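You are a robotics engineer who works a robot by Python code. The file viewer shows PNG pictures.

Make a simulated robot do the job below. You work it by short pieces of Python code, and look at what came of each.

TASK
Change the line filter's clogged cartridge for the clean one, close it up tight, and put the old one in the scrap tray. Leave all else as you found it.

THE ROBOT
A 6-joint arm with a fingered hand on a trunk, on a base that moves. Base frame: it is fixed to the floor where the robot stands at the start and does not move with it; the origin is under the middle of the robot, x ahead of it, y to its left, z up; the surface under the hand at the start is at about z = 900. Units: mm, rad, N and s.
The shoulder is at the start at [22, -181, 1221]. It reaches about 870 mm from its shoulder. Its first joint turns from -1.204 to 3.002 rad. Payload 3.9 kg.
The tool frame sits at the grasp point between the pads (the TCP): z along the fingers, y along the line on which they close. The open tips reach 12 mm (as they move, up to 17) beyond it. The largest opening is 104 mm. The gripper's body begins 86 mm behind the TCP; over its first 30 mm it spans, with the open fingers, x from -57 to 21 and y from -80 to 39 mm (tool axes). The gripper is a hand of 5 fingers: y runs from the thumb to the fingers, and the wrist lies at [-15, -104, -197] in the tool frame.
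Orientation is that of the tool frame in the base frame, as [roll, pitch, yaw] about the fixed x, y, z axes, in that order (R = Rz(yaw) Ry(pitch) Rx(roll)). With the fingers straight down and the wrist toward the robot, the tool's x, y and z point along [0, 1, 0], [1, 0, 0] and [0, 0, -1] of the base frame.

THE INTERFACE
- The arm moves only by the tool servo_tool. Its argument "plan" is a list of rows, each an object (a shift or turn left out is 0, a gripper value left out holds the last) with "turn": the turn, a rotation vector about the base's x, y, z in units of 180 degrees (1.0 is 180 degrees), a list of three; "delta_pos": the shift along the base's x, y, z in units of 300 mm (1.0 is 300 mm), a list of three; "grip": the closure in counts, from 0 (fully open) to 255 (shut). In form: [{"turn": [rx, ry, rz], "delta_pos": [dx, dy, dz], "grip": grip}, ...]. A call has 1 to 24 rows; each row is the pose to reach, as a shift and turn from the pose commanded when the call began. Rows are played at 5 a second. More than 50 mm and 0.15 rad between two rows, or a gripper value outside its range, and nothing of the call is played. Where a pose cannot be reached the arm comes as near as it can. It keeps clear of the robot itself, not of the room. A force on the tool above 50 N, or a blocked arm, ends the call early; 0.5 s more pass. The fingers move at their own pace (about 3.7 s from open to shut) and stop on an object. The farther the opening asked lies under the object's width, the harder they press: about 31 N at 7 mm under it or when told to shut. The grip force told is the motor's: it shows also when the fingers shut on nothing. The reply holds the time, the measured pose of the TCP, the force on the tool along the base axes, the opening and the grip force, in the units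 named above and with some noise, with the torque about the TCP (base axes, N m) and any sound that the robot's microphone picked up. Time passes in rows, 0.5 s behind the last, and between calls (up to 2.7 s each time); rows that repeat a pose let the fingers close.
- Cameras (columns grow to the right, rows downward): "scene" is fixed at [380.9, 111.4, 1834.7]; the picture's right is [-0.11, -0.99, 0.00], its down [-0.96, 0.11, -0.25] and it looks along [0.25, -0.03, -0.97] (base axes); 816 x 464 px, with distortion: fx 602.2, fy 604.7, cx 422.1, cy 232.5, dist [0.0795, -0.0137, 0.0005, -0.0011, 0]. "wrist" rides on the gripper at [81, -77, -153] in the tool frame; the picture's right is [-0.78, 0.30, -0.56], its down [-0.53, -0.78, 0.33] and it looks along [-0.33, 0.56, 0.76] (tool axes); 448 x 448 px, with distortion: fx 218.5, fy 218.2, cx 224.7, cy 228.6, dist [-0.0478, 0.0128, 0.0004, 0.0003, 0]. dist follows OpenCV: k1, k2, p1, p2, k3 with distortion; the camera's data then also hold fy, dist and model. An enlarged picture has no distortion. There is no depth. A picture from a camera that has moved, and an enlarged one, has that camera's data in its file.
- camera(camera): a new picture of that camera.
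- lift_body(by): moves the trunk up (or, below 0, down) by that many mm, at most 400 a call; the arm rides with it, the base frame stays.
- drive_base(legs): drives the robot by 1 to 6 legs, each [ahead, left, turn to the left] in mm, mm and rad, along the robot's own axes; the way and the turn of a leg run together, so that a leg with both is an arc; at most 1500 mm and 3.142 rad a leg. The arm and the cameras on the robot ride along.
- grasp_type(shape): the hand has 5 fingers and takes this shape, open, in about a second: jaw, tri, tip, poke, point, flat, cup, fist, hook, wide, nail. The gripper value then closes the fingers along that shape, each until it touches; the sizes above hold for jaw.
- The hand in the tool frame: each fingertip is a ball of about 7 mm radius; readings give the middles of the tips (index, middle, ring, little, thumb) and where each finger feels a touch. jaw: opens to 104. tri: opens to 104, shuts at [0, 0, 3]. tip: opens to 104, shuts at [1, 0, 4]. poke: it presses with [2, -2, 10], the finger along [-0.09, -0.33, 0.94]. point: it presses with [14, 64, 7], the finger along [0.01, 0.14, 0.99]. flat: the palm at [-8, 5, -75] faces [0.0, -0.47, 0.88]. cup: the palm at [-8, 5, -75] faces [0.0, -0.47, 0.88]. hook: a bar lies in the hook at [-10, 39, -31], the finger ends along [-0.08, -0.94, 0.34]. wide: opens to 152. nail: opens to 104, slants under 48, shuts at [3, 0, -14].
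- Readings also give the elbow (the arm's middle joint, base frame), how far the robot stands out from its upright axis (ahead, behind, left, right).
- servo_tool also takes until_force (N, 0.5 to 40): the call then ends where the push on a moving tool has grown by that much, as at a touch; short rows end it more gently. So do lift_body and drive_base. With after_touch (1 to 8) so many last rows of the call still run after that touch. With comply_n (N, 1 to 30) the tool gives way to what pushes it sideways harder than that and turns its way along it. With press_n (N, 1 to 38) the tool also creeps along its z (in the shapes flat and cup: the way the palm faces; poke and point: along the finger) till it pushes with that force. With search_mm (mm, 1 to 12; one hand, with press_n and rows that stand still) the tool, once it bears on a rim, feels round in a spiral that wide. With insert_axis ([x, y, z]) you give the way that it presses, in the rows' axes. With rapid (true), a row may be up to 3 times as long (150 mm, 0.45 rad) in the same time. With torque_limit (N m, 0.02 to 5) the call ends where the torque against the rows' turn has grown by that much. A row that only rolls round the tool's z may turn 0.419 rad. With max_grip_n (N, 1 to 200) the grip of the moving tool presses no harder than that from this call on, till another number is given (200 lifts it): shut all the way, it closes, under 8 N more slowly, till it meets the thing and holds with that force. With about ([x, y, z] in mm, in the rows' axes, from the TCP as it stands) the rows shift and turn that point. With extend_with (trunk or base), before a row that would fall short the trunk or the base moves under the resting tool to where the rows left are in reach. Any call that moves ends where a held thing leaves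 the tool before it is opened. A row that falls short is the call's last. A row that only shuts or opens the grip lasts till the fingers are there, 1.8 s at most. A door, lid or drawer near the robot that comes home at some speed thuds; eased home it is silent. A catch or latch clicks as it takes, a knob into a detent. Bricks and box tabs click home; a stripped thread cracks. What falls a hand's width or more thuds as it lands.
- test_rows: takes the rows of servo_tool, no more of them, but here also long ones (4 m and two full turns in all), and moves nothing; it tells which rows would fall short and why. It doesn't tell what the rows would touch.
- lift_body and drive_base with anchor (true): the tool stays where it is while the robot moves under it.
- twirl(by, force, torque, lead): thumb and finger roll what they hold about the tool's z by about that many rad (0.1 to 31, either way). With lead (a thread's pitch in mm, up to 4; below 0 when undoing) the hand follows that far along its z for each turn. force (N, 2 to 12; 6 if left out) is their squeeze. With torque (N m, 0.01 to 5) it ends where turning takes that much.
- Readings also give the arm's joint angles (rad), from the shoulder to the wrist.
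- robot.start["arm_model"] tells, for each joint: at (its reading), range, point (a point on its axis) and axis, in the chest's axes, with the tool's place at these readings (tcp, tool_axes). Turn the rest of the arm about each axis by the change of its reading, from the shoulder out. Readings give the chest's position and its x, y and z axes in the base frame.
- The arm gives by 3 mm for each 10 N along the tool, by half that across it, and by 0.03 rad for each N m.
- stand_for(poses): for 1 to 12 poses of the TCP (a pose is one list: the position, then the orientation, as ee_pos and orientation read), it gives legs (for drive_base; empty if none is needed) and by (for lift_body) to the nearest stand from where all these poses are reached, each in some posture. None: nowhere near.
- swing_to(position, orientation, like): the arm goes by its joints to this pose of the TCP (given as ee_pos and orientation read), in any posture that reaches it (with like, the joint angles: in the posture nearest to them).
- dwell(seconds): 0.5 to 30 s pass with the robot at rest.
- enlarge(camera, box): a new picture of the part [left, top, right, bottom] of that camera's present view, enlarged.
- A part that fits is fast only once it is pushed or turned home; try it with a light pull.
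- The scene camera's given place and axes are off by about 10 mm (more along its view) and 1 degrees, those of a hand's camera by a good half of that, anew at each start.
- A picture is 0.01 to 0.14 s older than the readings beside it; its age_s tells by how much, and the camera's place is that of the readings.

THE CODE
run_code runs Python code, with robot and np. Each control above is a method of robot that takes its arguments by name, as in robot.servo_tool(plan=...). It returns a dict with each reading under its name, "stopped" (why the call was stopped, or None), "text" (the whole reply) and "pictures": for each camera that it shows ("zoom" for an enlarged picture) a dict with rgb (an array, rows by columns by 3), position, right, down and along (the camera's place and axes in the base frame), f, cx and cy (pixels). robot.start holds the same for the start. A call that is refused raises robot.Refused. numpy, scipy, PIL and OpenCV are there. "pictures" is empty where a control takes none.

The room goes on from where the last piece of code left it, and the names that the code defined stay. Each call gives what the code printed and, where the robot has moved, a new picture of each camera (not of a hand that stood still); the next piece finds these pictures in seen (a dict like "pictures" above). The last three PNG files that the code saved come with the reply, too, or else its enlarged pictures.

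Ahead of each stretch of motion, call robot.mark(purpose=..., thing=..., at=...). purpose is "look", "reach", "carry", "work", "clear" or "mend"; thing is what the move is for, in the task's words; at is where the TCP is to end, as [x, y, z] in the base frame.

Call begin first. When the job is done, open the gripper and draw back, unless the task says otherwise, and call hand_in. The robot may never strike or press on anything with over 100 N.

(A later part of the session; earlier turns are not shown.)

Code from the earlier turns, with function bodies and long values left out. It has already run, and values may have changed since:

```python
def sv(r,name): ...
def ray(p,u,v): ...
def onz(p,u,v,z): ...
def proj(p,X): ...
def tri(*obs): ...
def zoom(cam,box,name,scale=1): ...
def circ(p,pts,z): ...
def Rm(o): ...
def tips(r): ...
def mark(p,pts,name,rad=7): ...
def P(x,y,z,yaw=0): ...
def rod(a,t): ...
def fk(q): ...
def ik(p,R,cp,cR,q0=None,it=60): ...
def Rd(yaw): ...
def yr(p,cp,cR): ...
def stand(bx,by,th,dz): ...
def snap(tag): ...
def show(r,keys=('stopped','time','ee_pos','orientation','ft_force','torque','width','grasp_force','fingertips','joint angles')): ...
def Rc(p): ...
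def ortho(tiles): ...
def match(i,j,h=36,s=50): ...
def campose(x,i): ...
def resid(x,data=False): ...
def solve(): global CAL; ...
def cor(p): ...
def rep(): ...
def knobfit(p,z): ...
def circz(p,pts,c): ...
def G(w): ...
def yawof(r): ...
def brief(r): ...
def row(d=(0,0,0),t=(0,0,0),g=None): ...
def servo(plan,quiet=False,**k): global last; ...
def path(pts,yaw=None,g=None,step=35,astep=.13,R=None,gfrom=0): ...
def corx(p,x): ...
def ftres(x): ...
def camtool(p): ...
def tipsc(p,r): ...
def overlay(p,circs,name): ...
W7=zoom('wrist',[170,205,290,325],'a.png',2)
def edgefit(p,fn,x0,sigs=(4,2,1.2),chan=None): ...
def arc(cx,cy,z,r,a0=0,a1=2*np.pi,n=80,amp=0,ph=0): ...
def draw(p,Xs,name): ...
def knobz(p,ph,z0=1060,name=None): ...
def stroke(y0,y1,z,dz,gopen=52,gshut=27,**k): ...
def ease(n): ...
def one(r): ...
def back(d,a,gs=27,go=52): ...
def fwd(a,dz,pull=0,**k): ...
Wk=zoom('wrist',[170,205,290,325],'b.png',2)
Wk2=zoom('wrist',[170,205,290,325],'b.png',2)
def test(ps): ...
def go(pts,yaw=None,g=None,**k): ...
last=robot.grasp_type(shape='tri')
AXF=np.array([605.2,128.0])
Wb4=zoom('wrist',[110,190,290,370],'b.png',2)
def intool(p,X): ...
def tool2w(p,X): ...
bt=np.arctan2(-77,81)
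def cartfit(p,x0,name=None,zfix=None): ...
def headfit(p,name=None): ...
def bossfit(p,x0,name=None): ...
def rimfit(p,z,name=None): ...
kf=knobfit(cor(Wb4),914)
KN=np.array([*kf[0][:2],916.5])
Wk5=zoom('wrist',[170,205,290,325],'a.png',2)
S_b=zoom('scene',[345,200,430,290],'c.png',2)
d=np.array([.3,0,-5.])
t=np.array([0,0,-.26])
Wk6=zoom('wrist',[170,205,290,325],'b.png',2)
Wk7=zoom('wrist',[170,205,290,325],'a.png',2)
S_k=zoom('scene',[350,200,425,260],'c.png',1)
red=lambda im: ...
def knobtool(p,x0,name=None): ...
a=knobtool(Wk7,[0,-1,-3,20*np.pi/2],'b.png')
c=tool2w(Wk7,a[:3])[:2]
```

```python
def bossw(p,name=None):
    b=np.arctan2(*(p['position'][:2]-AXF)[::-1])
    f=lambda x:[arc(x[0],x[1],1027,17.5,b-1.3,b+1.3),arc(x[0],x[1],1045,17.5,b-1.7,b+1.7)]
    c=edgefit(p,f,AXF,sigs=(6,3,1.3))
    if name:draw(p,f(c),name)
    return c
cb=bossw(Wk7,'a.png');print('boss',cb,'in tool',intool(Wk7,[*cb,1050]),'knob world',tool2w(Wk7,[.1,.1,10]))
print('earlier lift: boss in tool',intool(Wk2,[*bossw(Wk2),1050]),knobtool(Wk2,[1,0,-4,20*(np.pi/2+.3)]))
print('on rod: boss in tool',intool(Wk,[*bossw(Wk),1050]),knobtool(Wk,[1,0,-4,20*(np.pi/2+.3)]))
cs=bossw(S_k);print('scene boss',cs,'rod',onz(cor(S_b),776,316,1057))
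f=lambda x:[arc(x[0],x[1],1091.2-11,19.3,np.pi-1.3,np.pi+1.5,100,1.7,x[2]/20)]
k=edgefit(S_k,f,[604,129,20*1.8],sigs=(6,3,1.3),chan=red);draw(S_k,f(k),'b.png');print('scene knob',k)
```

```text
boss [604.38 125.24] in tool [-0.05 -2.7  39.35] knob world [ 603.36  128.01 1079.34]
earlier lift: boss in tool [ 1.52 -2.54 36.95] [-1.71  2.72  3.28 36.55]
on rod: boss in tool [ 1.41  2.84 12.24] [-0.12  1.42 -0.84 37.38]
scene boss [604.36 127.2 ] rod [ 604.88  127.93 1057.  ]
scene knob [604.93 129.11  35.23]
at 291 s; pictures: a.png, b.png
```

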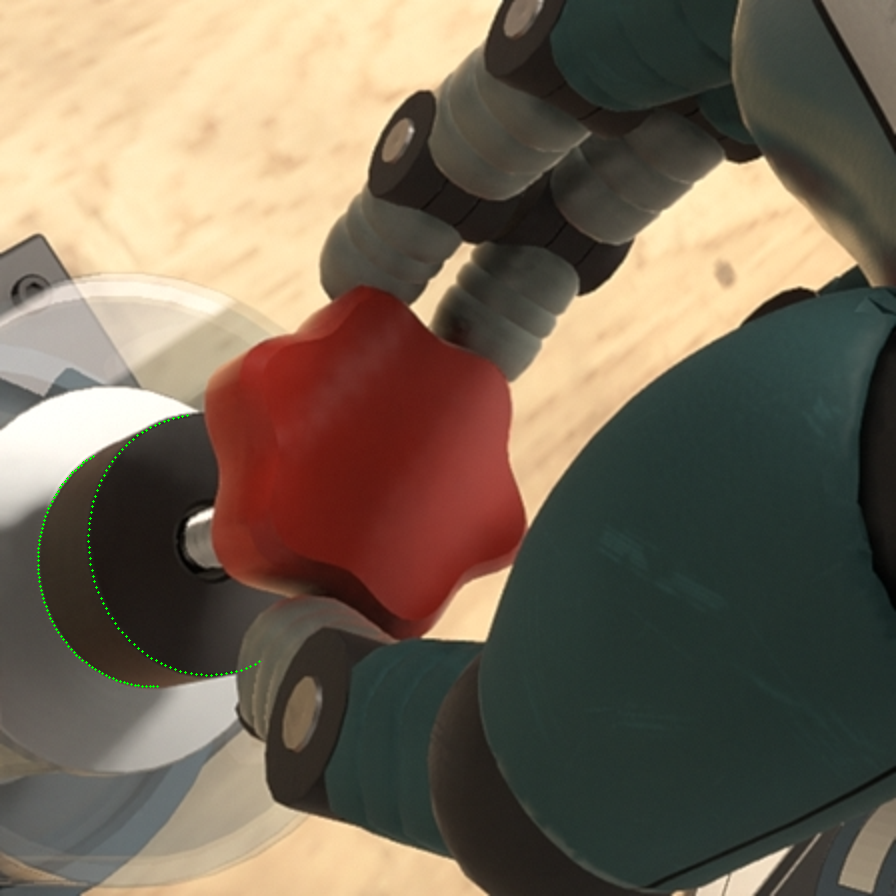

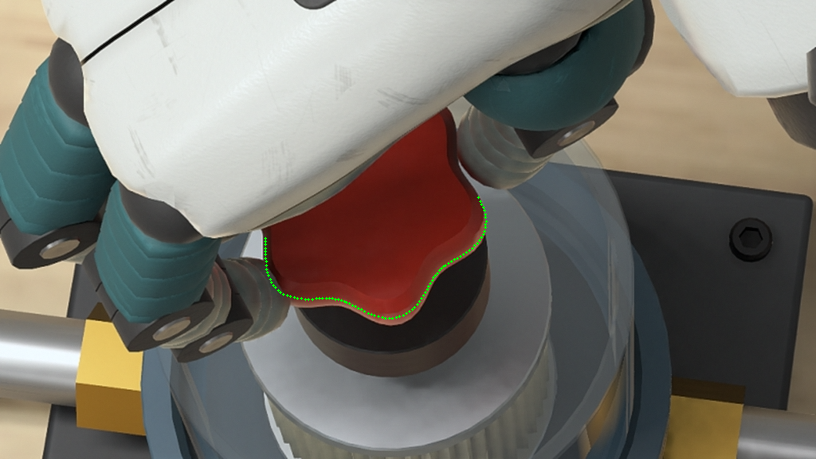

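```python
servo([row([.8,-1.6,-z],[0,0,a]) for z,a in ((4,.08),(8,.16),(12,.23),(15,.25),(17,.25),(19,.25),(21,.25),(23,.25),(25,.25),(27,.25),(29,.25),(31,.25))],until_force=3.5)
Wk8=zoom('wrist',[170,205,290,325],'a.png',2);print(camtool(Wk8)[0])
S_k2=zoom('scene',[350,200,425,260],'c.png',1)
print(knobz(Wk8,2.05,1065,'a.png'))
```

```text
time: 293.8
ee_pos: [605.0, 125.8, 1063.3]
orientation: [-3.139, 0.003, -2.613]
ft_force: [1.0, -0.2, 0.8]
torque: [0.02, 0.04, -0.01]
width: 35.0
grasp_force: 9.9
fingertips: [[7.8, 22.8, 3.7], [-9.1, 23.1, 2.9], [-25.0, -4.2, -66.0], [-37.3, -7.1, -70.9], [-0.3, -25.7, 2.9]]
touch: [[6.9, 18.6, 4.1], [-7.0, 17.6, 2.6], -, -, [0.5, -21.2, 2.8]]
stopped in row 12: the force on the tool changed by as much as was asked; the commanded pose now lies on the row's line, as far along as the tool got | yaw 2.099
[ 603.91  128.46 1065.68]
(array([604.26, 129.11]), np.float64(1065.740779615297), np.float64(2.048976790804473), np.float64(-0.10507610937338577))
at 294 s; pictures: scene, wrist, c.png, a.png
```

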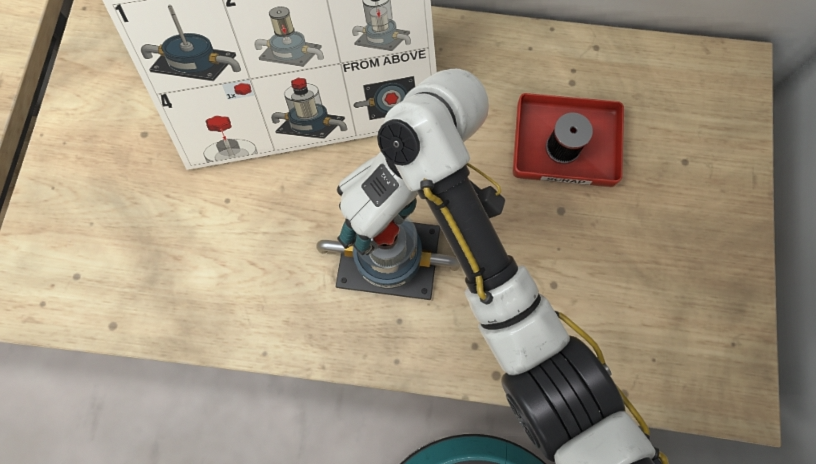

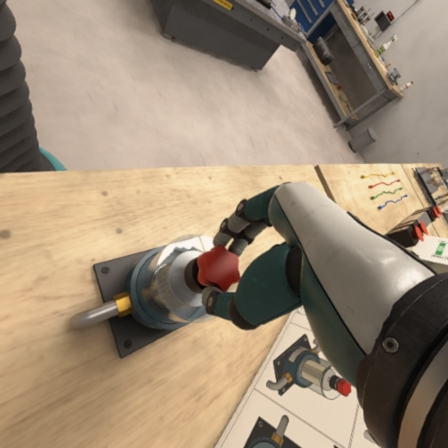

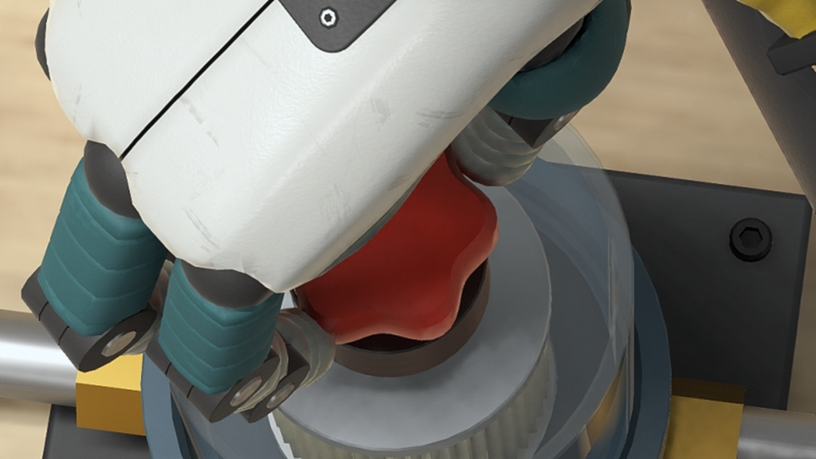

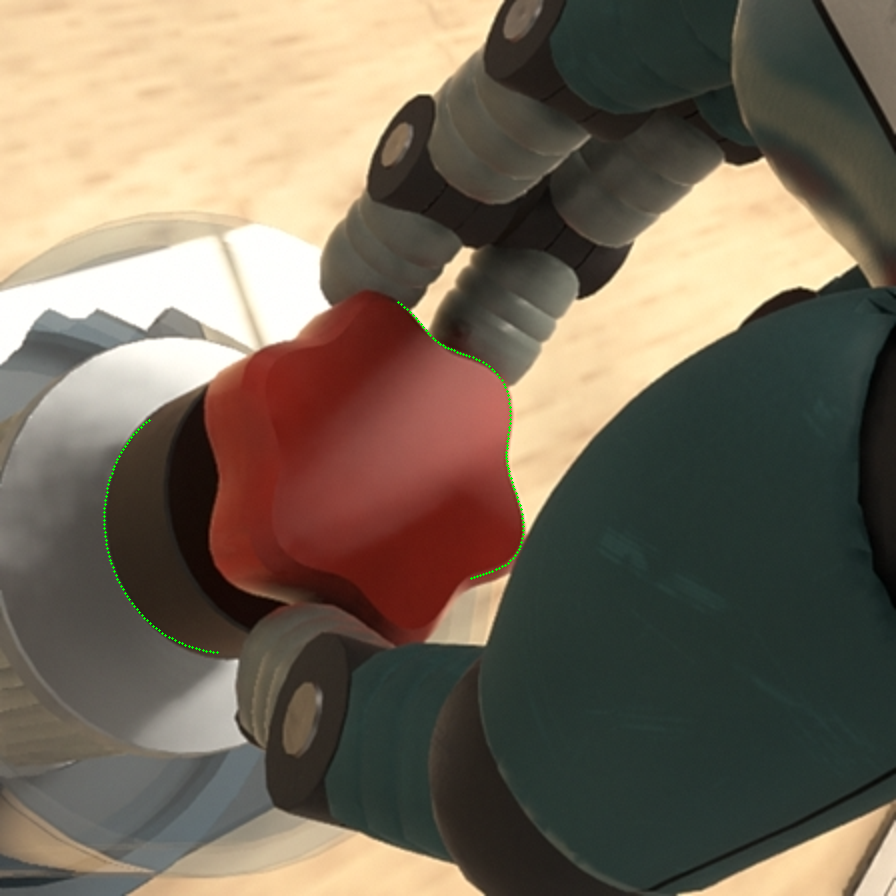

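```python
robot.mark(purpose='work',thing="line filter's knob",at=[*AXF,1059])
n=14
servo([row([0,.6*i/n,-min(i,3)/3*2-.5*i/n],[0,0,-2.0*i/n]) for i in range(1,n+1)],torque_limit=.3)
Wk9=zoom('wrist',[170,205,290,325],'a.png',2);print(camtool(Wk9)[0])
kz=knobz(Wk9,2.05-(2.1-yawof(last)),1065,'a.png');print(kz)
```

```text
time: 296.9
ee_pos: [604.6, 127.9, 1063.9]
orientation: [3.137, 0.005, 1.676]
ft_force: [1.3, -1.4, 2.8]
torque: [0.0, -0.05, 0.0]
width: 34.6
grasp_force: 9.8
fingertips: [[8.6, 24.3, 4.1], [-10.1, 22.5, 3.4], [-25.0, -4.2, -66.0], [-37.3, -7.1, -70.9], [-0.2, -25.4, 3.3]]
touch: [[7.7, 19.4, 4.4], [-8.5, 19.5, 4.9], -, -, [1.1, -19.4, 2.8]] | yaw 0.105
[ 605.14  127.36 1063.18]
(array([606.26, 126.58]), np.float64(1063.312180178574), np.float64(0.02363841720502073), np.float64(-0.6206276371344519))
at 297 s; pictures: scene, wrist, a.png
```

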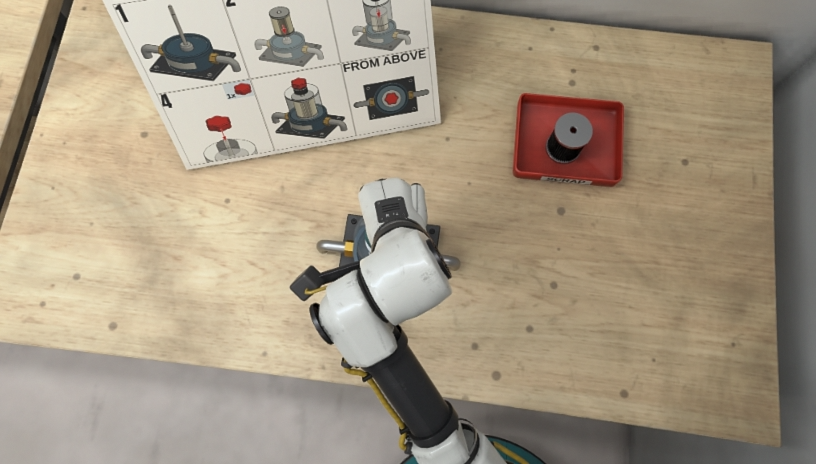

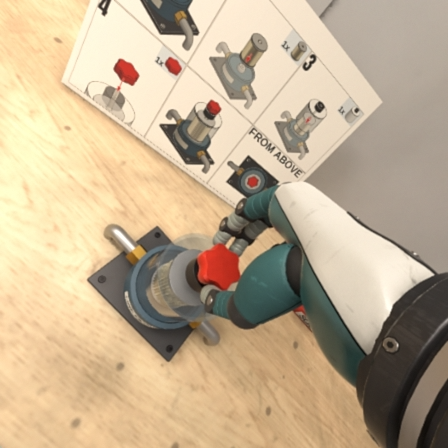

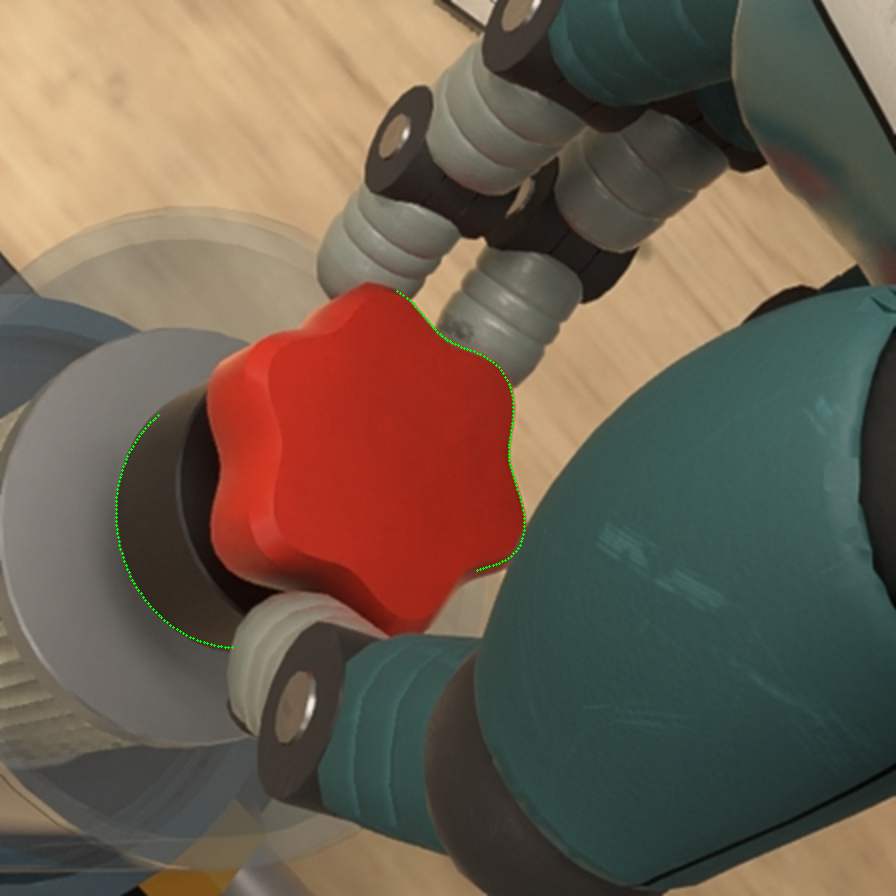

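```python
print(robot.test_rows(plan=[row([0,0,-1],[0,0,a]) for a in (.5,1,1.5,2,2.05,2.1)])['text'].split('\n')[0])
ph=kz[2];tot=2.0
for i in range(2):
    back([0,0,-.5] if i==0 else [0,0,0],2.05,gs=24,go=54)
    fwd(-2.05,-.4,4 if i==1 else 0,torque_limit=.25);tot+=2.05
    Wq=zoom('wrist',[170,205,290,325],'a.png',2);kz=knobz(Wq,ph-2.05,1063,'a.png');ph=kz[2];print(kz,camtool(Wq)[0])
    if last['stopped']: break
```

```text
every row is in reach
303.9 [604.2, 127.0, 1061.3] yaw 2.15 F [0.1, 0.09, 0.13] T [-0.03, 0.02, 0.01] w 33.1 9.5 [9.2, 22.6, 4.6] [-1.4, -26.7, 2.9] None []
307.2 [604.0, 126.7, 1061.1] yaw 0.11 F [5.6, 1.1, -0.4] T [0.0, -0.06, 0.03] w 33.2 10.6 [9.1, 24.7, 3.7] [0.4, -24.5, 3.7] None []
(array([606.99, 126.78]), np.float64(1063.0201283837723), np.float64(-2.003539624059704), np.float64(-0.5583721759731279)) [ 605.43  128.07 1060.02]
313.2 [604.0, 127.2, 1060.4] yaw 2.15 F [0.17, -0.99, 0.04] T [0.01, 0.01, 0.0] w 32.4 9.9 [9.5, 21.5, 4.2] [0.1, -27.3, 3.6] None []
316.5 [604.7, 128.3, 1061.1] yaw 0.10 F [5.7, 1.9, -5.2] T [0.06, -0.01, 0.03] w 33.4 10.3 [8.7, 22.6, 3.9] [-0.6, -25.3, 3.6] None []
(array([606.22, 127.99]), np.float64(1062.7122307527652), np.float64(-4.025783188215196), np.float64(-0.5561941147635983)) [ 604.69  130.15 1061.41]
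at 316 s; pictures: scene, wrist, a.png
```

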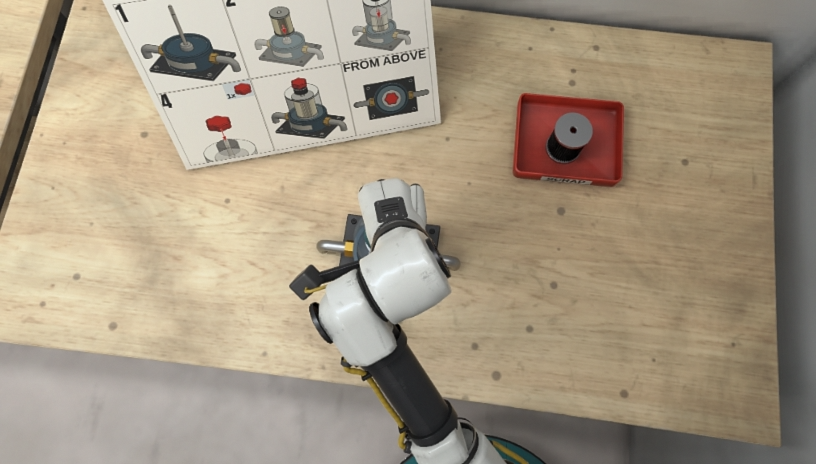

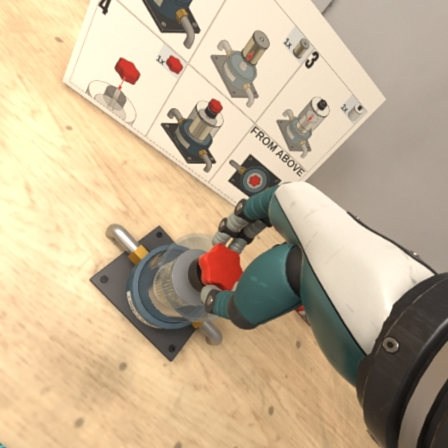

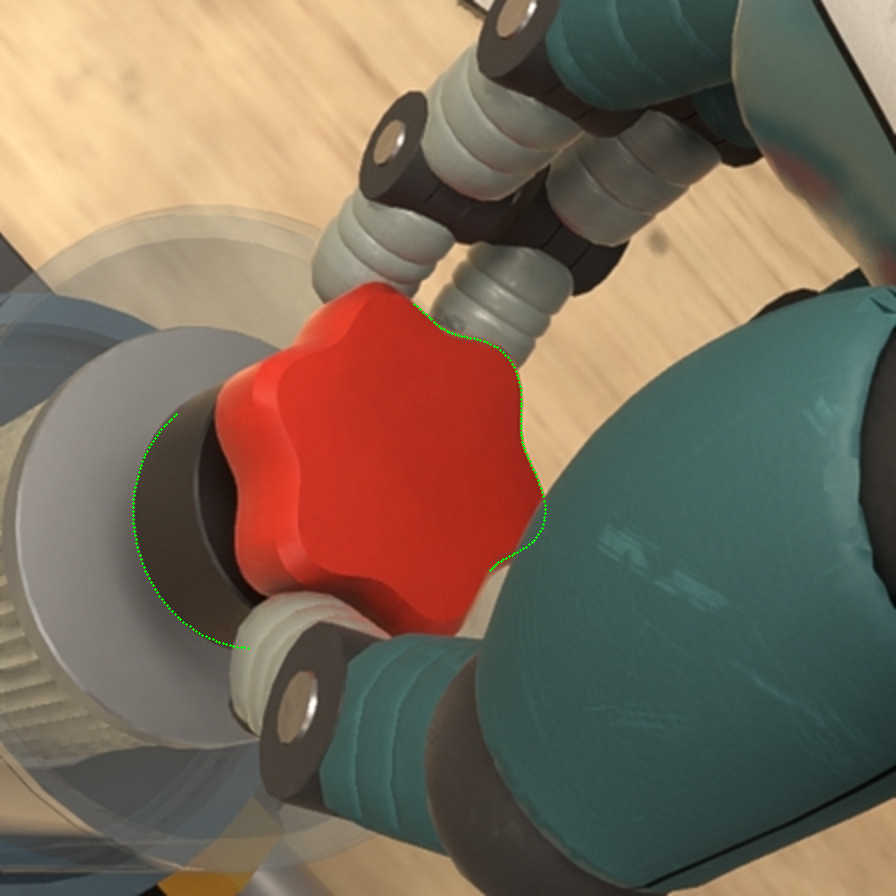

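```python
for i in range(9):
    back([1.5,0,-3.0] if i==0 else [0,0,0],2.08,gs=24,go=54)
    fwd(-2.08,-.42,0,torque_limit=.2);tot+=2.08
    Wq=zoom('wrist',[170,205,290,325],'a.png',2);exp=ph-(2.18-yawof(last));kz=knobz(Wq,exp,kz[1]-.4,'a.png');ph=kz[2];print('   ',round(tot/6.283,2),kz[0],'z %.1f lag %.2f'%(kz[1],ph-exp))
    if last['stopped'] or abs(ph-exp)>.2 or last['torque'][2]>.12 or np.linalg.norm(last['ft_force'])>12: break
```

```text
323.5 [605.2, 127.8, 1060.8] yaw 2.18 F [-0.23, 0.0, 0.01] T [-0.02, 0.04, 0.01] w 32.6 9.8 [9.2, 22.0, 4.3] [-1.3, -25.7, 2.4] None []
327.0 [606.2, 127.3, 1060.8] yaw 0.10 F [1.8, 0.0, -0.1] T [0.0, 0.0, 0.03] w 32.6 9.8 [8.9, 22.7, 3.8] [-1.3, -25.7, 2.4] None []
    1.3 [606.73 126.5 ] z 1062.5 lag 0.02
332.9 [606.3, 127.2, 1060.7] yaw 2.19 F [-0.1, 0.28, -0.09] T [0.02, 0.05, 0.02] w 33.2 10.2 [8.8, 22.1, 3.6] [-1.3, -25.7, 2.4] None []
336.4 [606.2, 126.0, 1060.6] yaw 0.10 F [2.1, 0.3, -0.2] T [0.01, -0.07, 0.06] w 32.5 10.4 [8.8, 22.1, 3.6] [-0.8, -26.0, 3.1] None []
    1.63 [605.69 127.39] z 1061.6 lag 0.02
342.2 [604.9, 128.0, 1061.2] yaw 2.19 F [-0.41, 0.19, -0.14] T [0.02, 0.01, -0.01] w 31.6 9.7 [8.8, 22.1, 3.6] [1.8, -25.7, 2.6] None []
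345.7 [605.5, 125.8, 1060.9] yaw 0.10 F [3.8, -1.1, -1.0] T [0.03, -0.05, 0.03] w 31.6 10.0 [8.3, 23.3, 3.0] [1.2, -24.5, 2.4] None []
    1.96 [606.59 125.46] z 1061.8 lag 0.01
351.1 [605.8, 127.6, 1059.2] yaw 2.18 F [0.21, -0.32, 0.05] T [0.0, -0.03, -0.02] w 35.5 9.0 [8.3, 23.3, 3.0] [1.2, -24.5, 2.4] None []
354.6 [605.9, 127.5, 1059.1] yaw 0.10 F [0.0, -2.3, -0.3] T [0.01, -0.01, 0.03] w 34.0 10.4 [8.3, 23.3, 3.0] [1.2, -24.5, 2.4] None []
    2.3 [607.04 127.51] z 1061.0 lag 0.01
360.1 [606.7, 125.6, 1059.6] yaw 2.18 F [-0.2, -0.23, 0.32] T [-0.04, 0.0, 0.0] w 35.1 10.1 [8.3, 23.3, 3.0] [0.9, -25.2, 3.1] None []
363.6 [606.0, 126.9, 1060.1] yaw 0.10 F [2.5, -1.6, -0.6] T [0.03, 0.02, 0.03] w 33.3 10.1 [8.3, 23.3, 3.0] [-1.0, -25.4, 3.4] None []
    2.63 [607.32 127.27] z 1060.5 lag 0.02
369.5 [606.4, 127.4, 1060.2] yaw 2.18 F [-0.17, -0.02, 0.06] T [-0.01, -0.01, 0.03] w 33.8 9.8 [8.3, 23.3, 3.0] [0.2, -25.6, 2.7] None []
373.0 [606.7, 126.2, 1058.9] yaw 0.10 F [1.2, -1.1, 0.0] T [-0.01, -0.02, 0.05] w 32.7 9.9 [8.3, 23.3, 3.0] [0.2, -25.6, 2.7] None []
    2.96 [606.43 126.43] z 1060.0 lag -0.00
378.9 [605.0, 127.9, 1059.4] yaw 2.18 F [-0.28, 0.15, 0.2] T [0.03, -0.03, -0.02] w 33.1 8.7 [9.3, 23.8, 3.4] [0.2, -25.6, 2.7] None []
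382.5 [605.7, 127.6, 1058.7] yaw 0.10 F [1.7, -2.4, -0.2] T [-0.02, -0.02, 0.02] w 33.6 10.2 [8.9, 22.8, 3.9] [0.8, -24.8, 2.7] None []
    3.29 [607.77 125.25] z 1060.1 lag -0.00
388.3 [605.3, 127.5, 1057.8] yaw 2.18 F [-0.36, 0.34, -0.06] T [-0.03, 0.01, 0.0] w 33.6 10.8 [8.9, 22.8, 3.9] [0.3, -26.3, 3.3] None []
391.8 [604.9, 126.6, 1058.3] yaw 0.10 F [2.2, -1.0, -0.5] T [-0.04, -0.01, 0.02] w 33.3 10.0 [8.9, 22.8, 3.9] [0.3, -26.3, 3.3] None []
    3.62 [606.3  127.07] z 1059.4 lag 0.02
397.5 [605.2, 128.3, 1059.6] yaw 2.18 F [0.33, -0.36, 0.08] T [0.03, 0.02, -0.01] w 33.2 10.7 [8.9, 22.8, 3.9] [0.3, -26.3, 3.3] None []
400.9 [605.3, 127.8, 1059.1] yaw 0.10 F [3.0, -0.5, -0.8] T [-0.01, -0.03, 0.05] w 34.2 10.1 [9.4, 24.2, 4.0] [1.3, -24.8, 3.3] None []
    3.95 [606.35 127.1 ] z 1059.0 lag -0.01
at 401 s; pictures: scene, wrist, a.png
```

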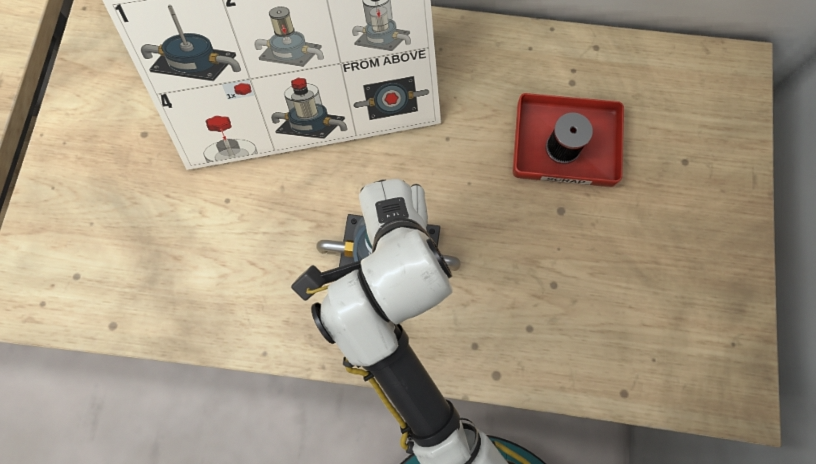

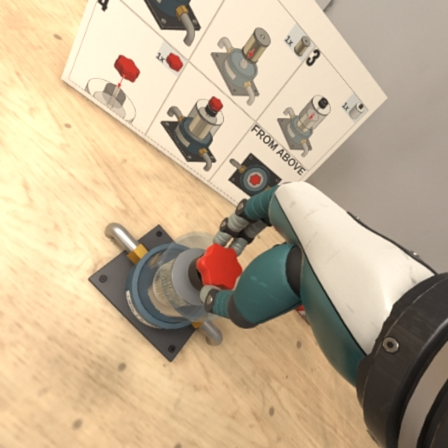

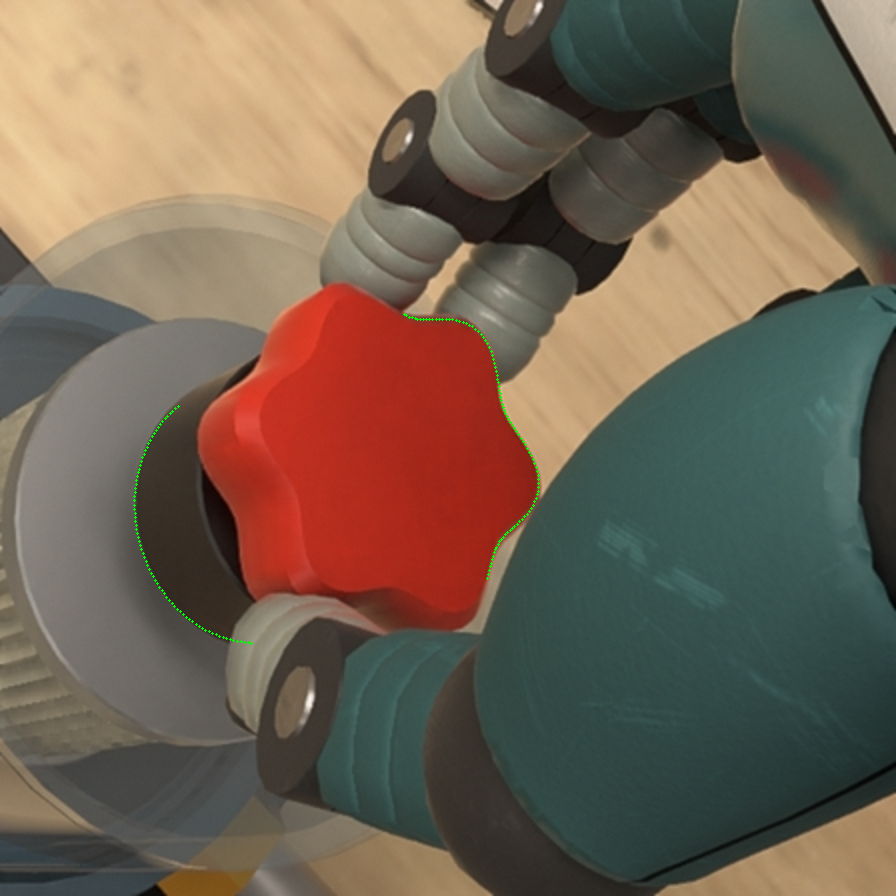

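```python
d=np.array([.4,0,-.6]);n=15;a=2.0
pl=[row(g=G(54))]+[row(d*i/n,[0,0,a*i/n]) for i in range(1,n+1)]
one(servo(pl+[pl[-1],dict(pl[-1],grip=G(18))],quiet=True,max_grip_n=22))
y1=yawof(last)
servo([row([0,0,-.015*i],[0,0,-.08*i]) for i in range(1,25)],torque_limit=.25)
Wq=zoom('wrist',[170,205,290,325],'a.png',2);exp=ph-(y1-yawof(last));kz=knobz(Wq,exp,kz[1]-.2,'a.png');ph=kz[2];print(kz[0],'z %.1f lag %.2f'%(kz[1],ph-exp),ph%(np.pi/3))
```

```text
406.8 [604.3, 127.2, 1056.9] yaw 2.10 F [0.05, 0.16, -0.12] T [0.0, 0.0, 0.05] w 32.8 16.0 [8.9, 22.9, 3.8] [0.1, -25.1, 2.8] None []
time: 412.2
ee_pos: [606.4, 126.5, 1057.7]
orientation: [-3.137, -0.004, 2.115]
ft_force: [2.3, 1.2, 0.3]
torque: [-0.02, 0.0, 0.3]
width: 29.3
grasp_force: 22.1
fingertips: [[10.8, 21.5, 4.2], [-9.3, 21.8, 3.6], [-25.2, -5.2, -64.8], [-37.2, -4.5, -69.7], [-0.2, -25.2, 3.2]]
touch: [[9.2, 18.5, 4.6], [-7.9, 18.0, 2.7], -, -, [-0.3, -21.5, 3.3]]
stopped in row 21: the torque grew by the amount asked; the commanded pose is now the measured one | yaw 0.544
[605.69 127.96] z 1058.6 lag 0.09 1.0121764883238047
at 412 s; pictures: scene, wrist, a.png
```

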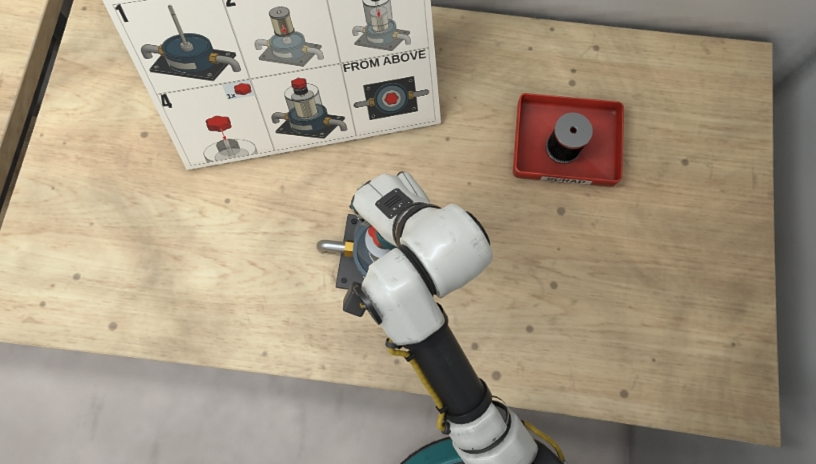

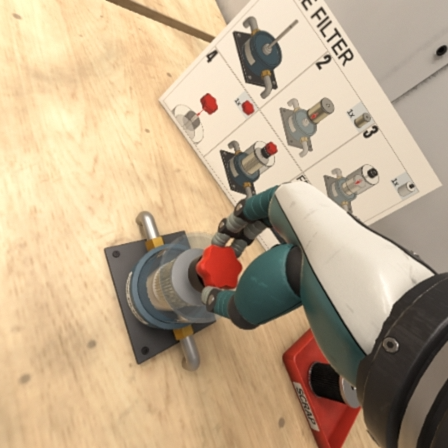

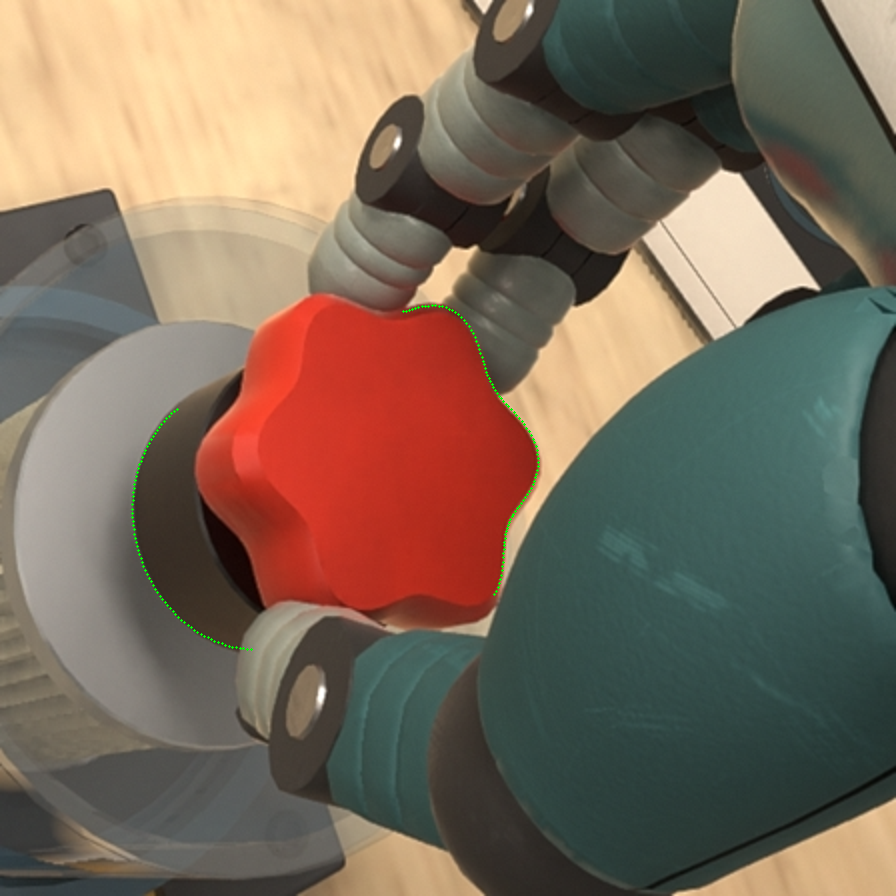

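```python
y1=yawof(last)
servo([row([0,0,0],[0,0,-.025*i],g=G(14)) for i in range(1,9)],torque_limit=.2,max_grip_n=30)
Wq=zoom('wrist',[170,205,290,325],'a.png',2);p0=ph;kz=knobz(Wq,ph-.05,kz[1],'a.png');ph=kz[2];print(kz[0],'z %.1f knob turned %.3f hand %.3f'%(kz[1],ph-p0,yawof(last)-y1))
```

```text
time: 415.6
ee_pos: [605.5, 127.7, 1058.0]
orientation: [-3.135, -0.007, 1.922]
ft_force: [3.0, -0.6, -1.5]
torque: [0.03, -0.05, 0.48]
width: 26.9
grasp_force: 30.0
fingertips: [[8.3, 22.5, 3.7], [-9.9, 22.1, 3.3], [-25.2, -5.2, -64.8], [-37.2, -4.5, -69.7], [-0.2, -25.2, 3.2]]
touch: [[7.6, 17.6, 4.3], [-9.4, 18.2, 4.5], -, -, [0.5, -19.8, 3.1]] | yaw 0.351
[606.41 126.56] z 1059.0 knob turned -0.178 hand -0.193
at 416 s; pictures: scene, wrist, a.png
```

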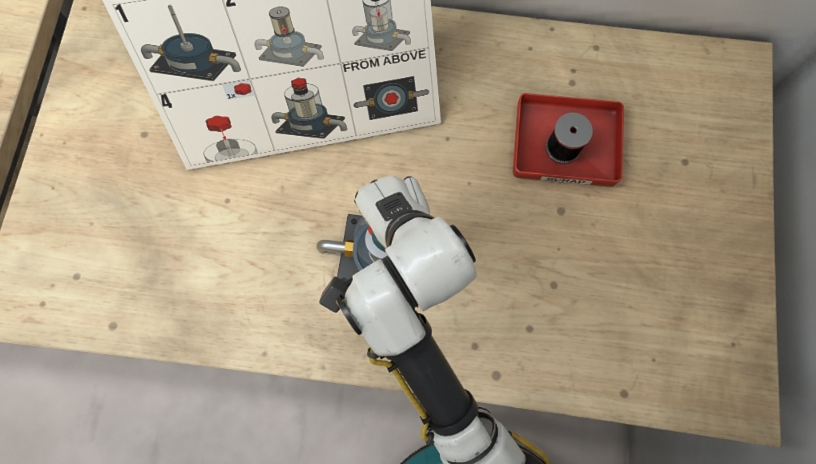

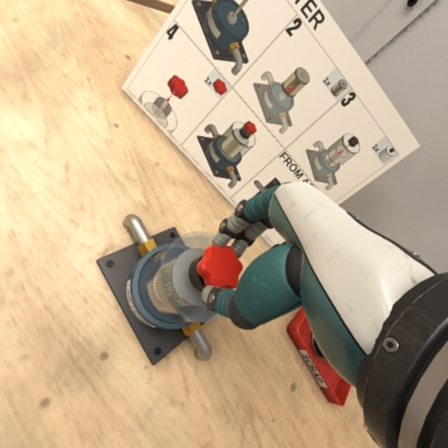

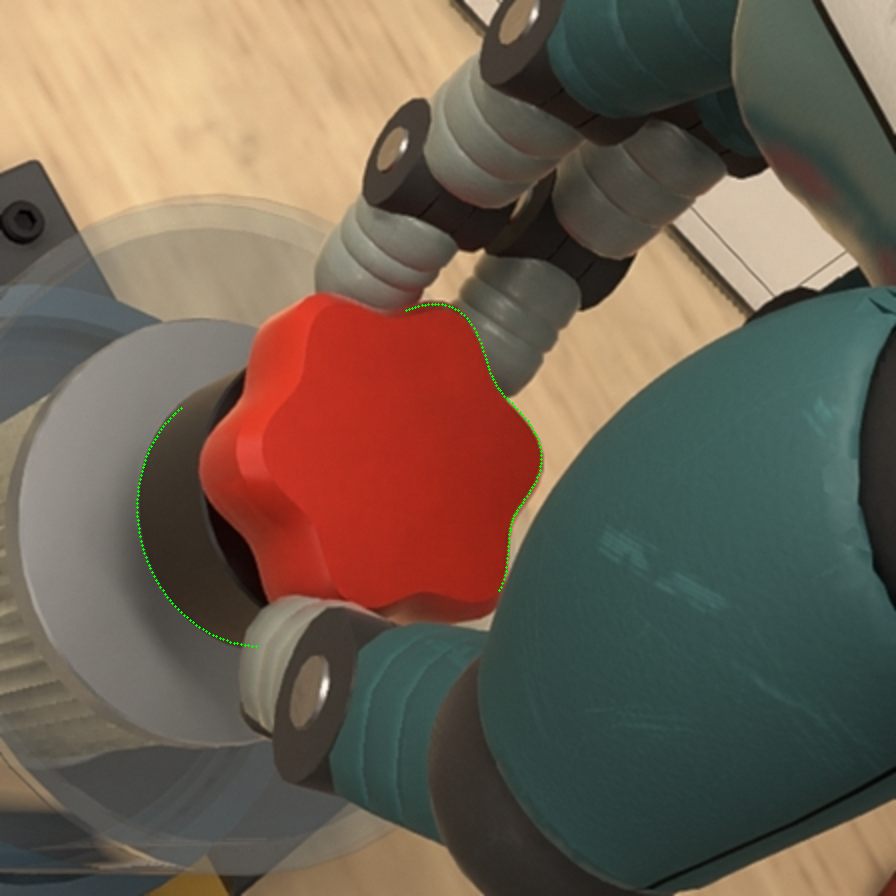

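```python
y1=yawof(last)
servo([row([0,0,0],[0,0,-.034*i]) for i in range(1,11)],torque_limit=.35)
Wq=zoom('wrist',[170,205,290,325],'a.png',2);p0=ph;kz=knobz(Wq,ph-.2,kz[1],'a.png');ph=kz[2];print(kz[0],'z %.1f knob turned %.3f hand %.3f'%(kz[1],ph-p0,yawof(last)-y1),ph%(np.pi/3))
```

```text
time: 418.0
ee_pos: [612.6, 133.0, 1058.6]
orientation: [3.137, -0.011, 1.567]
ft_force: [21.4, 14.1, -0.2]
torque: [0.0, 0.0, -0.08]
width: 13.9
grasp_force: 2.9
fingertips: [[8.8, 14.2, 3.2], [-8.0, 18.4, 5.2], [-25.2, -5.2, -64.8], [-37.2, -4.5, -69.7], [14.7, 9.3, -7.5]]
touch: [-, [-7.5, 12.5, 4.6], -, -, [11.7, 5.0, -1.9]] | yaw -0.004
[607.75 126.88] z 1061.7 knob turned -0.176 hand -0.355 0.6585300544577048
at 418 s; pictures: scene, wrist, a.png
```

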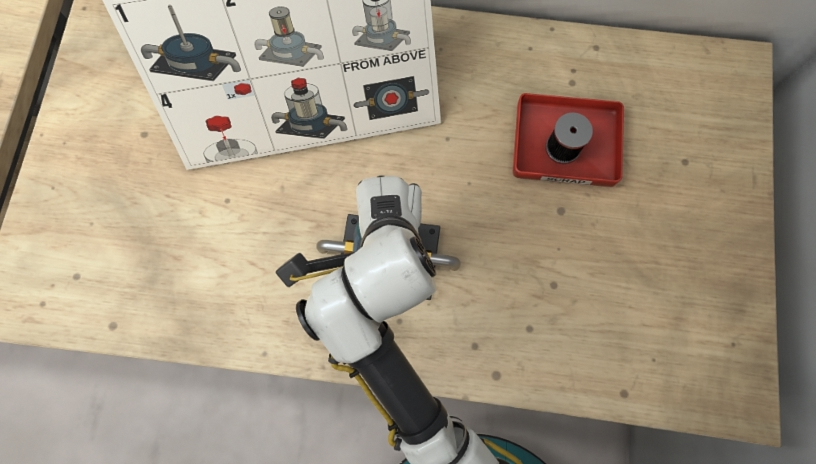

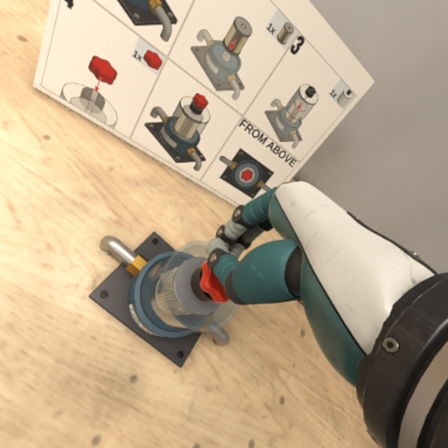

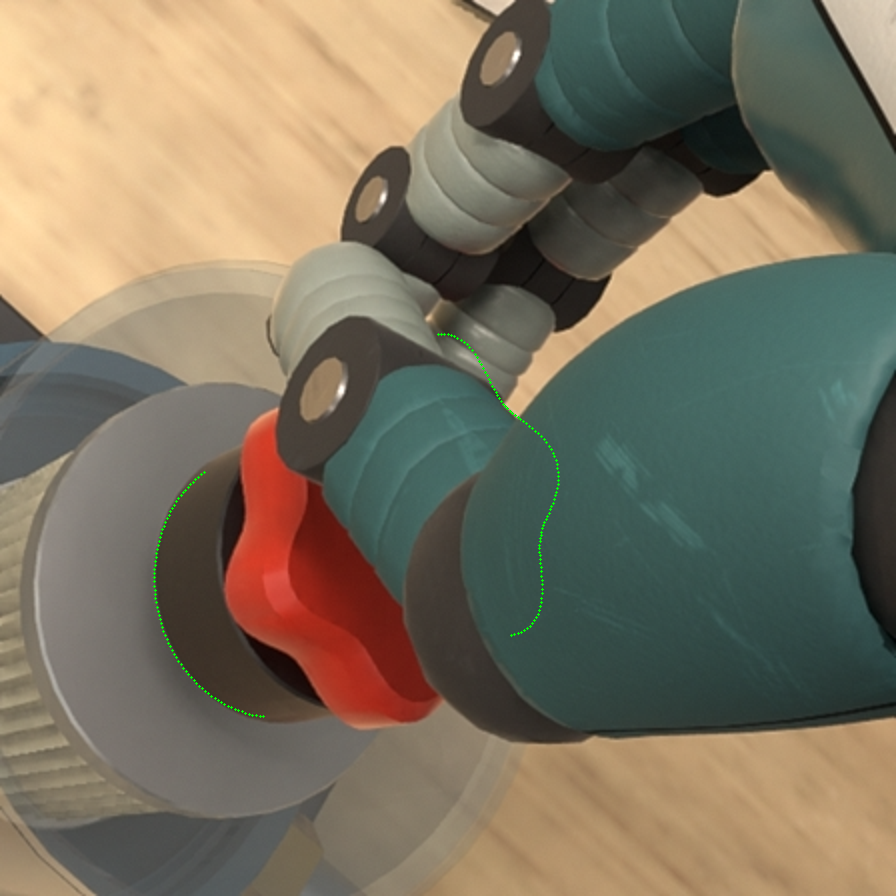

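```python
robot.mark(purpose='clear',thing="line filter's knob",at=[*AXF,1085])
servo([row([0,0,2],g=G(60)),row([0,0,6]),row([0,0,12],[0,0,.04]),row([0,0,19],[0,0,.12]),row([0,0,25],[0,0,.2]),row([0,0,28],[0,0,.25])])
Wq=zoom('wrist',[160,205,290,335],'a.png',2)
for g0 in (.4,.6,.8): print(knobz(Wq,g0,1059,'a.png' if g0==.6 else None))
```

```text
time: 419.8
ee_pos: [606.8, 128.8, 1085.8]
orientation: [-3.136, -0.001, 1.814]
ft_force: [-0.3, 0.4, -0.3]
torque: [-0.06, 0.03, -0.01]
width: 60.5
grasp_force: 0.1
fingertips: [[9.4, 35.5, 4.0], [-9.4, 36.7, 4.1], [-25.8, -7.6, -55.8], [-35.7, -7.9, -60.9], [0.4, -38.0, 3.0]] | yaw 0.243
(array([606.12, 127.18]), np.float64(1058.6838840328614), np.float64(0.7902115500851399), np.float64(-0.6788186009390813))
(array([606.12, 127.18]), np.float64(1058.6849799887768), np.float64(0.7902068425230611), np.float64(-0.685480014996646))
(array([606.12, 127.18]), np.float64(1058.6807164490147), np.float64(0.7904340246518075), np.float64(-0.681822443103708))
at 420 s; pictures: scene, wrist, a.png
```

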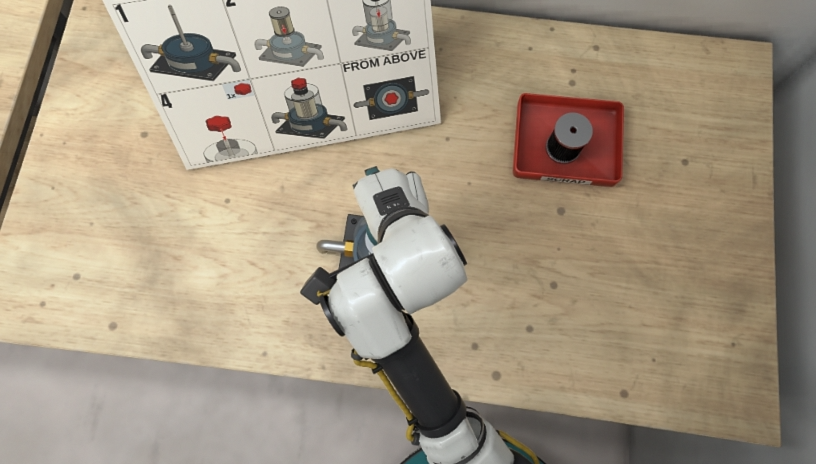

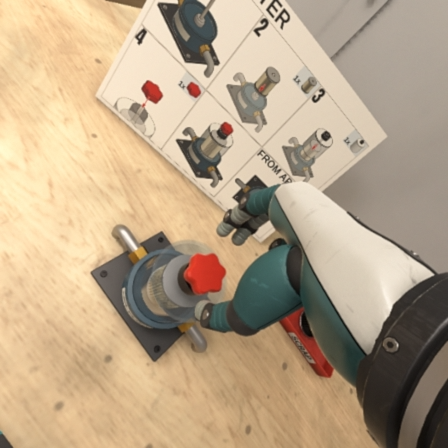

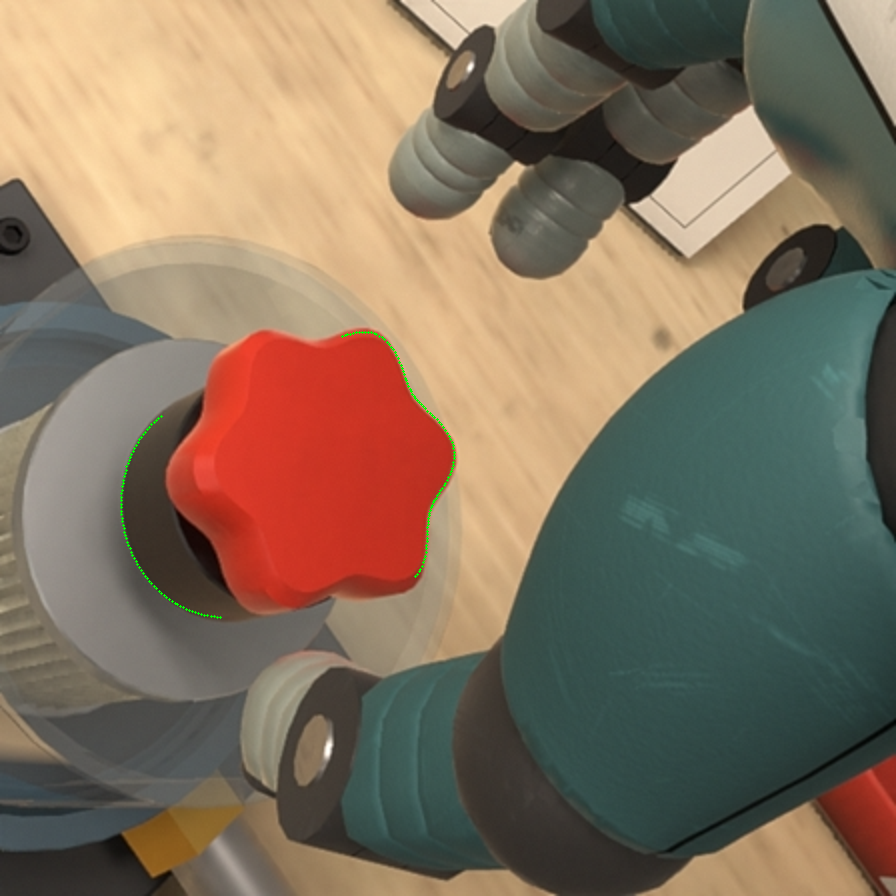

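```python
robot.mark(purpose='mend',thing="line filter's knob",at=[605.7,127.4,1056])
pl=path([[605.7,127.4,1066],[605.7,127.4,1056.3]],.85,step=8)
servo(pl+[pl[-1]],quiet=True);one(last)
Wq=zoom('wrist',[170,205,290,325],'a.png',2);print(camtool(Wq)[0])
zz=(last['ee_pos'][2]+camtool(Wq)[0][2])/2
assert abs(zz-1056)<2,zz
servo([row(g=G(18)),row(),row(),row()],max_grip_n=30)
Wq=zoom('wrist',[170,205,290,325],'a.png',2);kz=knobz(Wq,.79,1059,'a.png');print(kz)
```

```text
421.4 [604.4, 126.6, 1055.5] yaw 0.85 F [0.1, 0.2, -0.2] T [0.02, 0.01, 0.03] w 60.5 0.0 [9.4, 35.5, 4.0] [0.4, -38.0, 3.0] None []
[ 603.82  126.63 1056.69]
time: 423.1
ee_pos: [604.8, 126.5, 1056.4]
orientation: [-3.14, -0.001, 2.421]
ft_force: [-0.4, 1.6, 0.2]
mean force: [0.19, 0.84, 0.42]
torque: [0.02, 0.01, 0.12]
width: 26.9
grasp_force: 30.3
fingertips: [[10.9, 22.6, 4.2], [-10.0, 23.0, 3.7], [-24.2, -6.6, -62.7], [-36.0, -8.0, -69.4], [-1.3, -23.9, 2.9]]
touch: [[7.1, 19.6, 4.1], [-10.0, 18.6, 4.4], -, -, [0.4, -18.8, 3.7]] | yaw 0.850
(array([607.66, 127.54]), np.float64(1059.2519716683387), np.float64(0.785381992622113), np.float64(-0.6425525394594382))
at 423 s; pictures: scene, wrist, a.png
```

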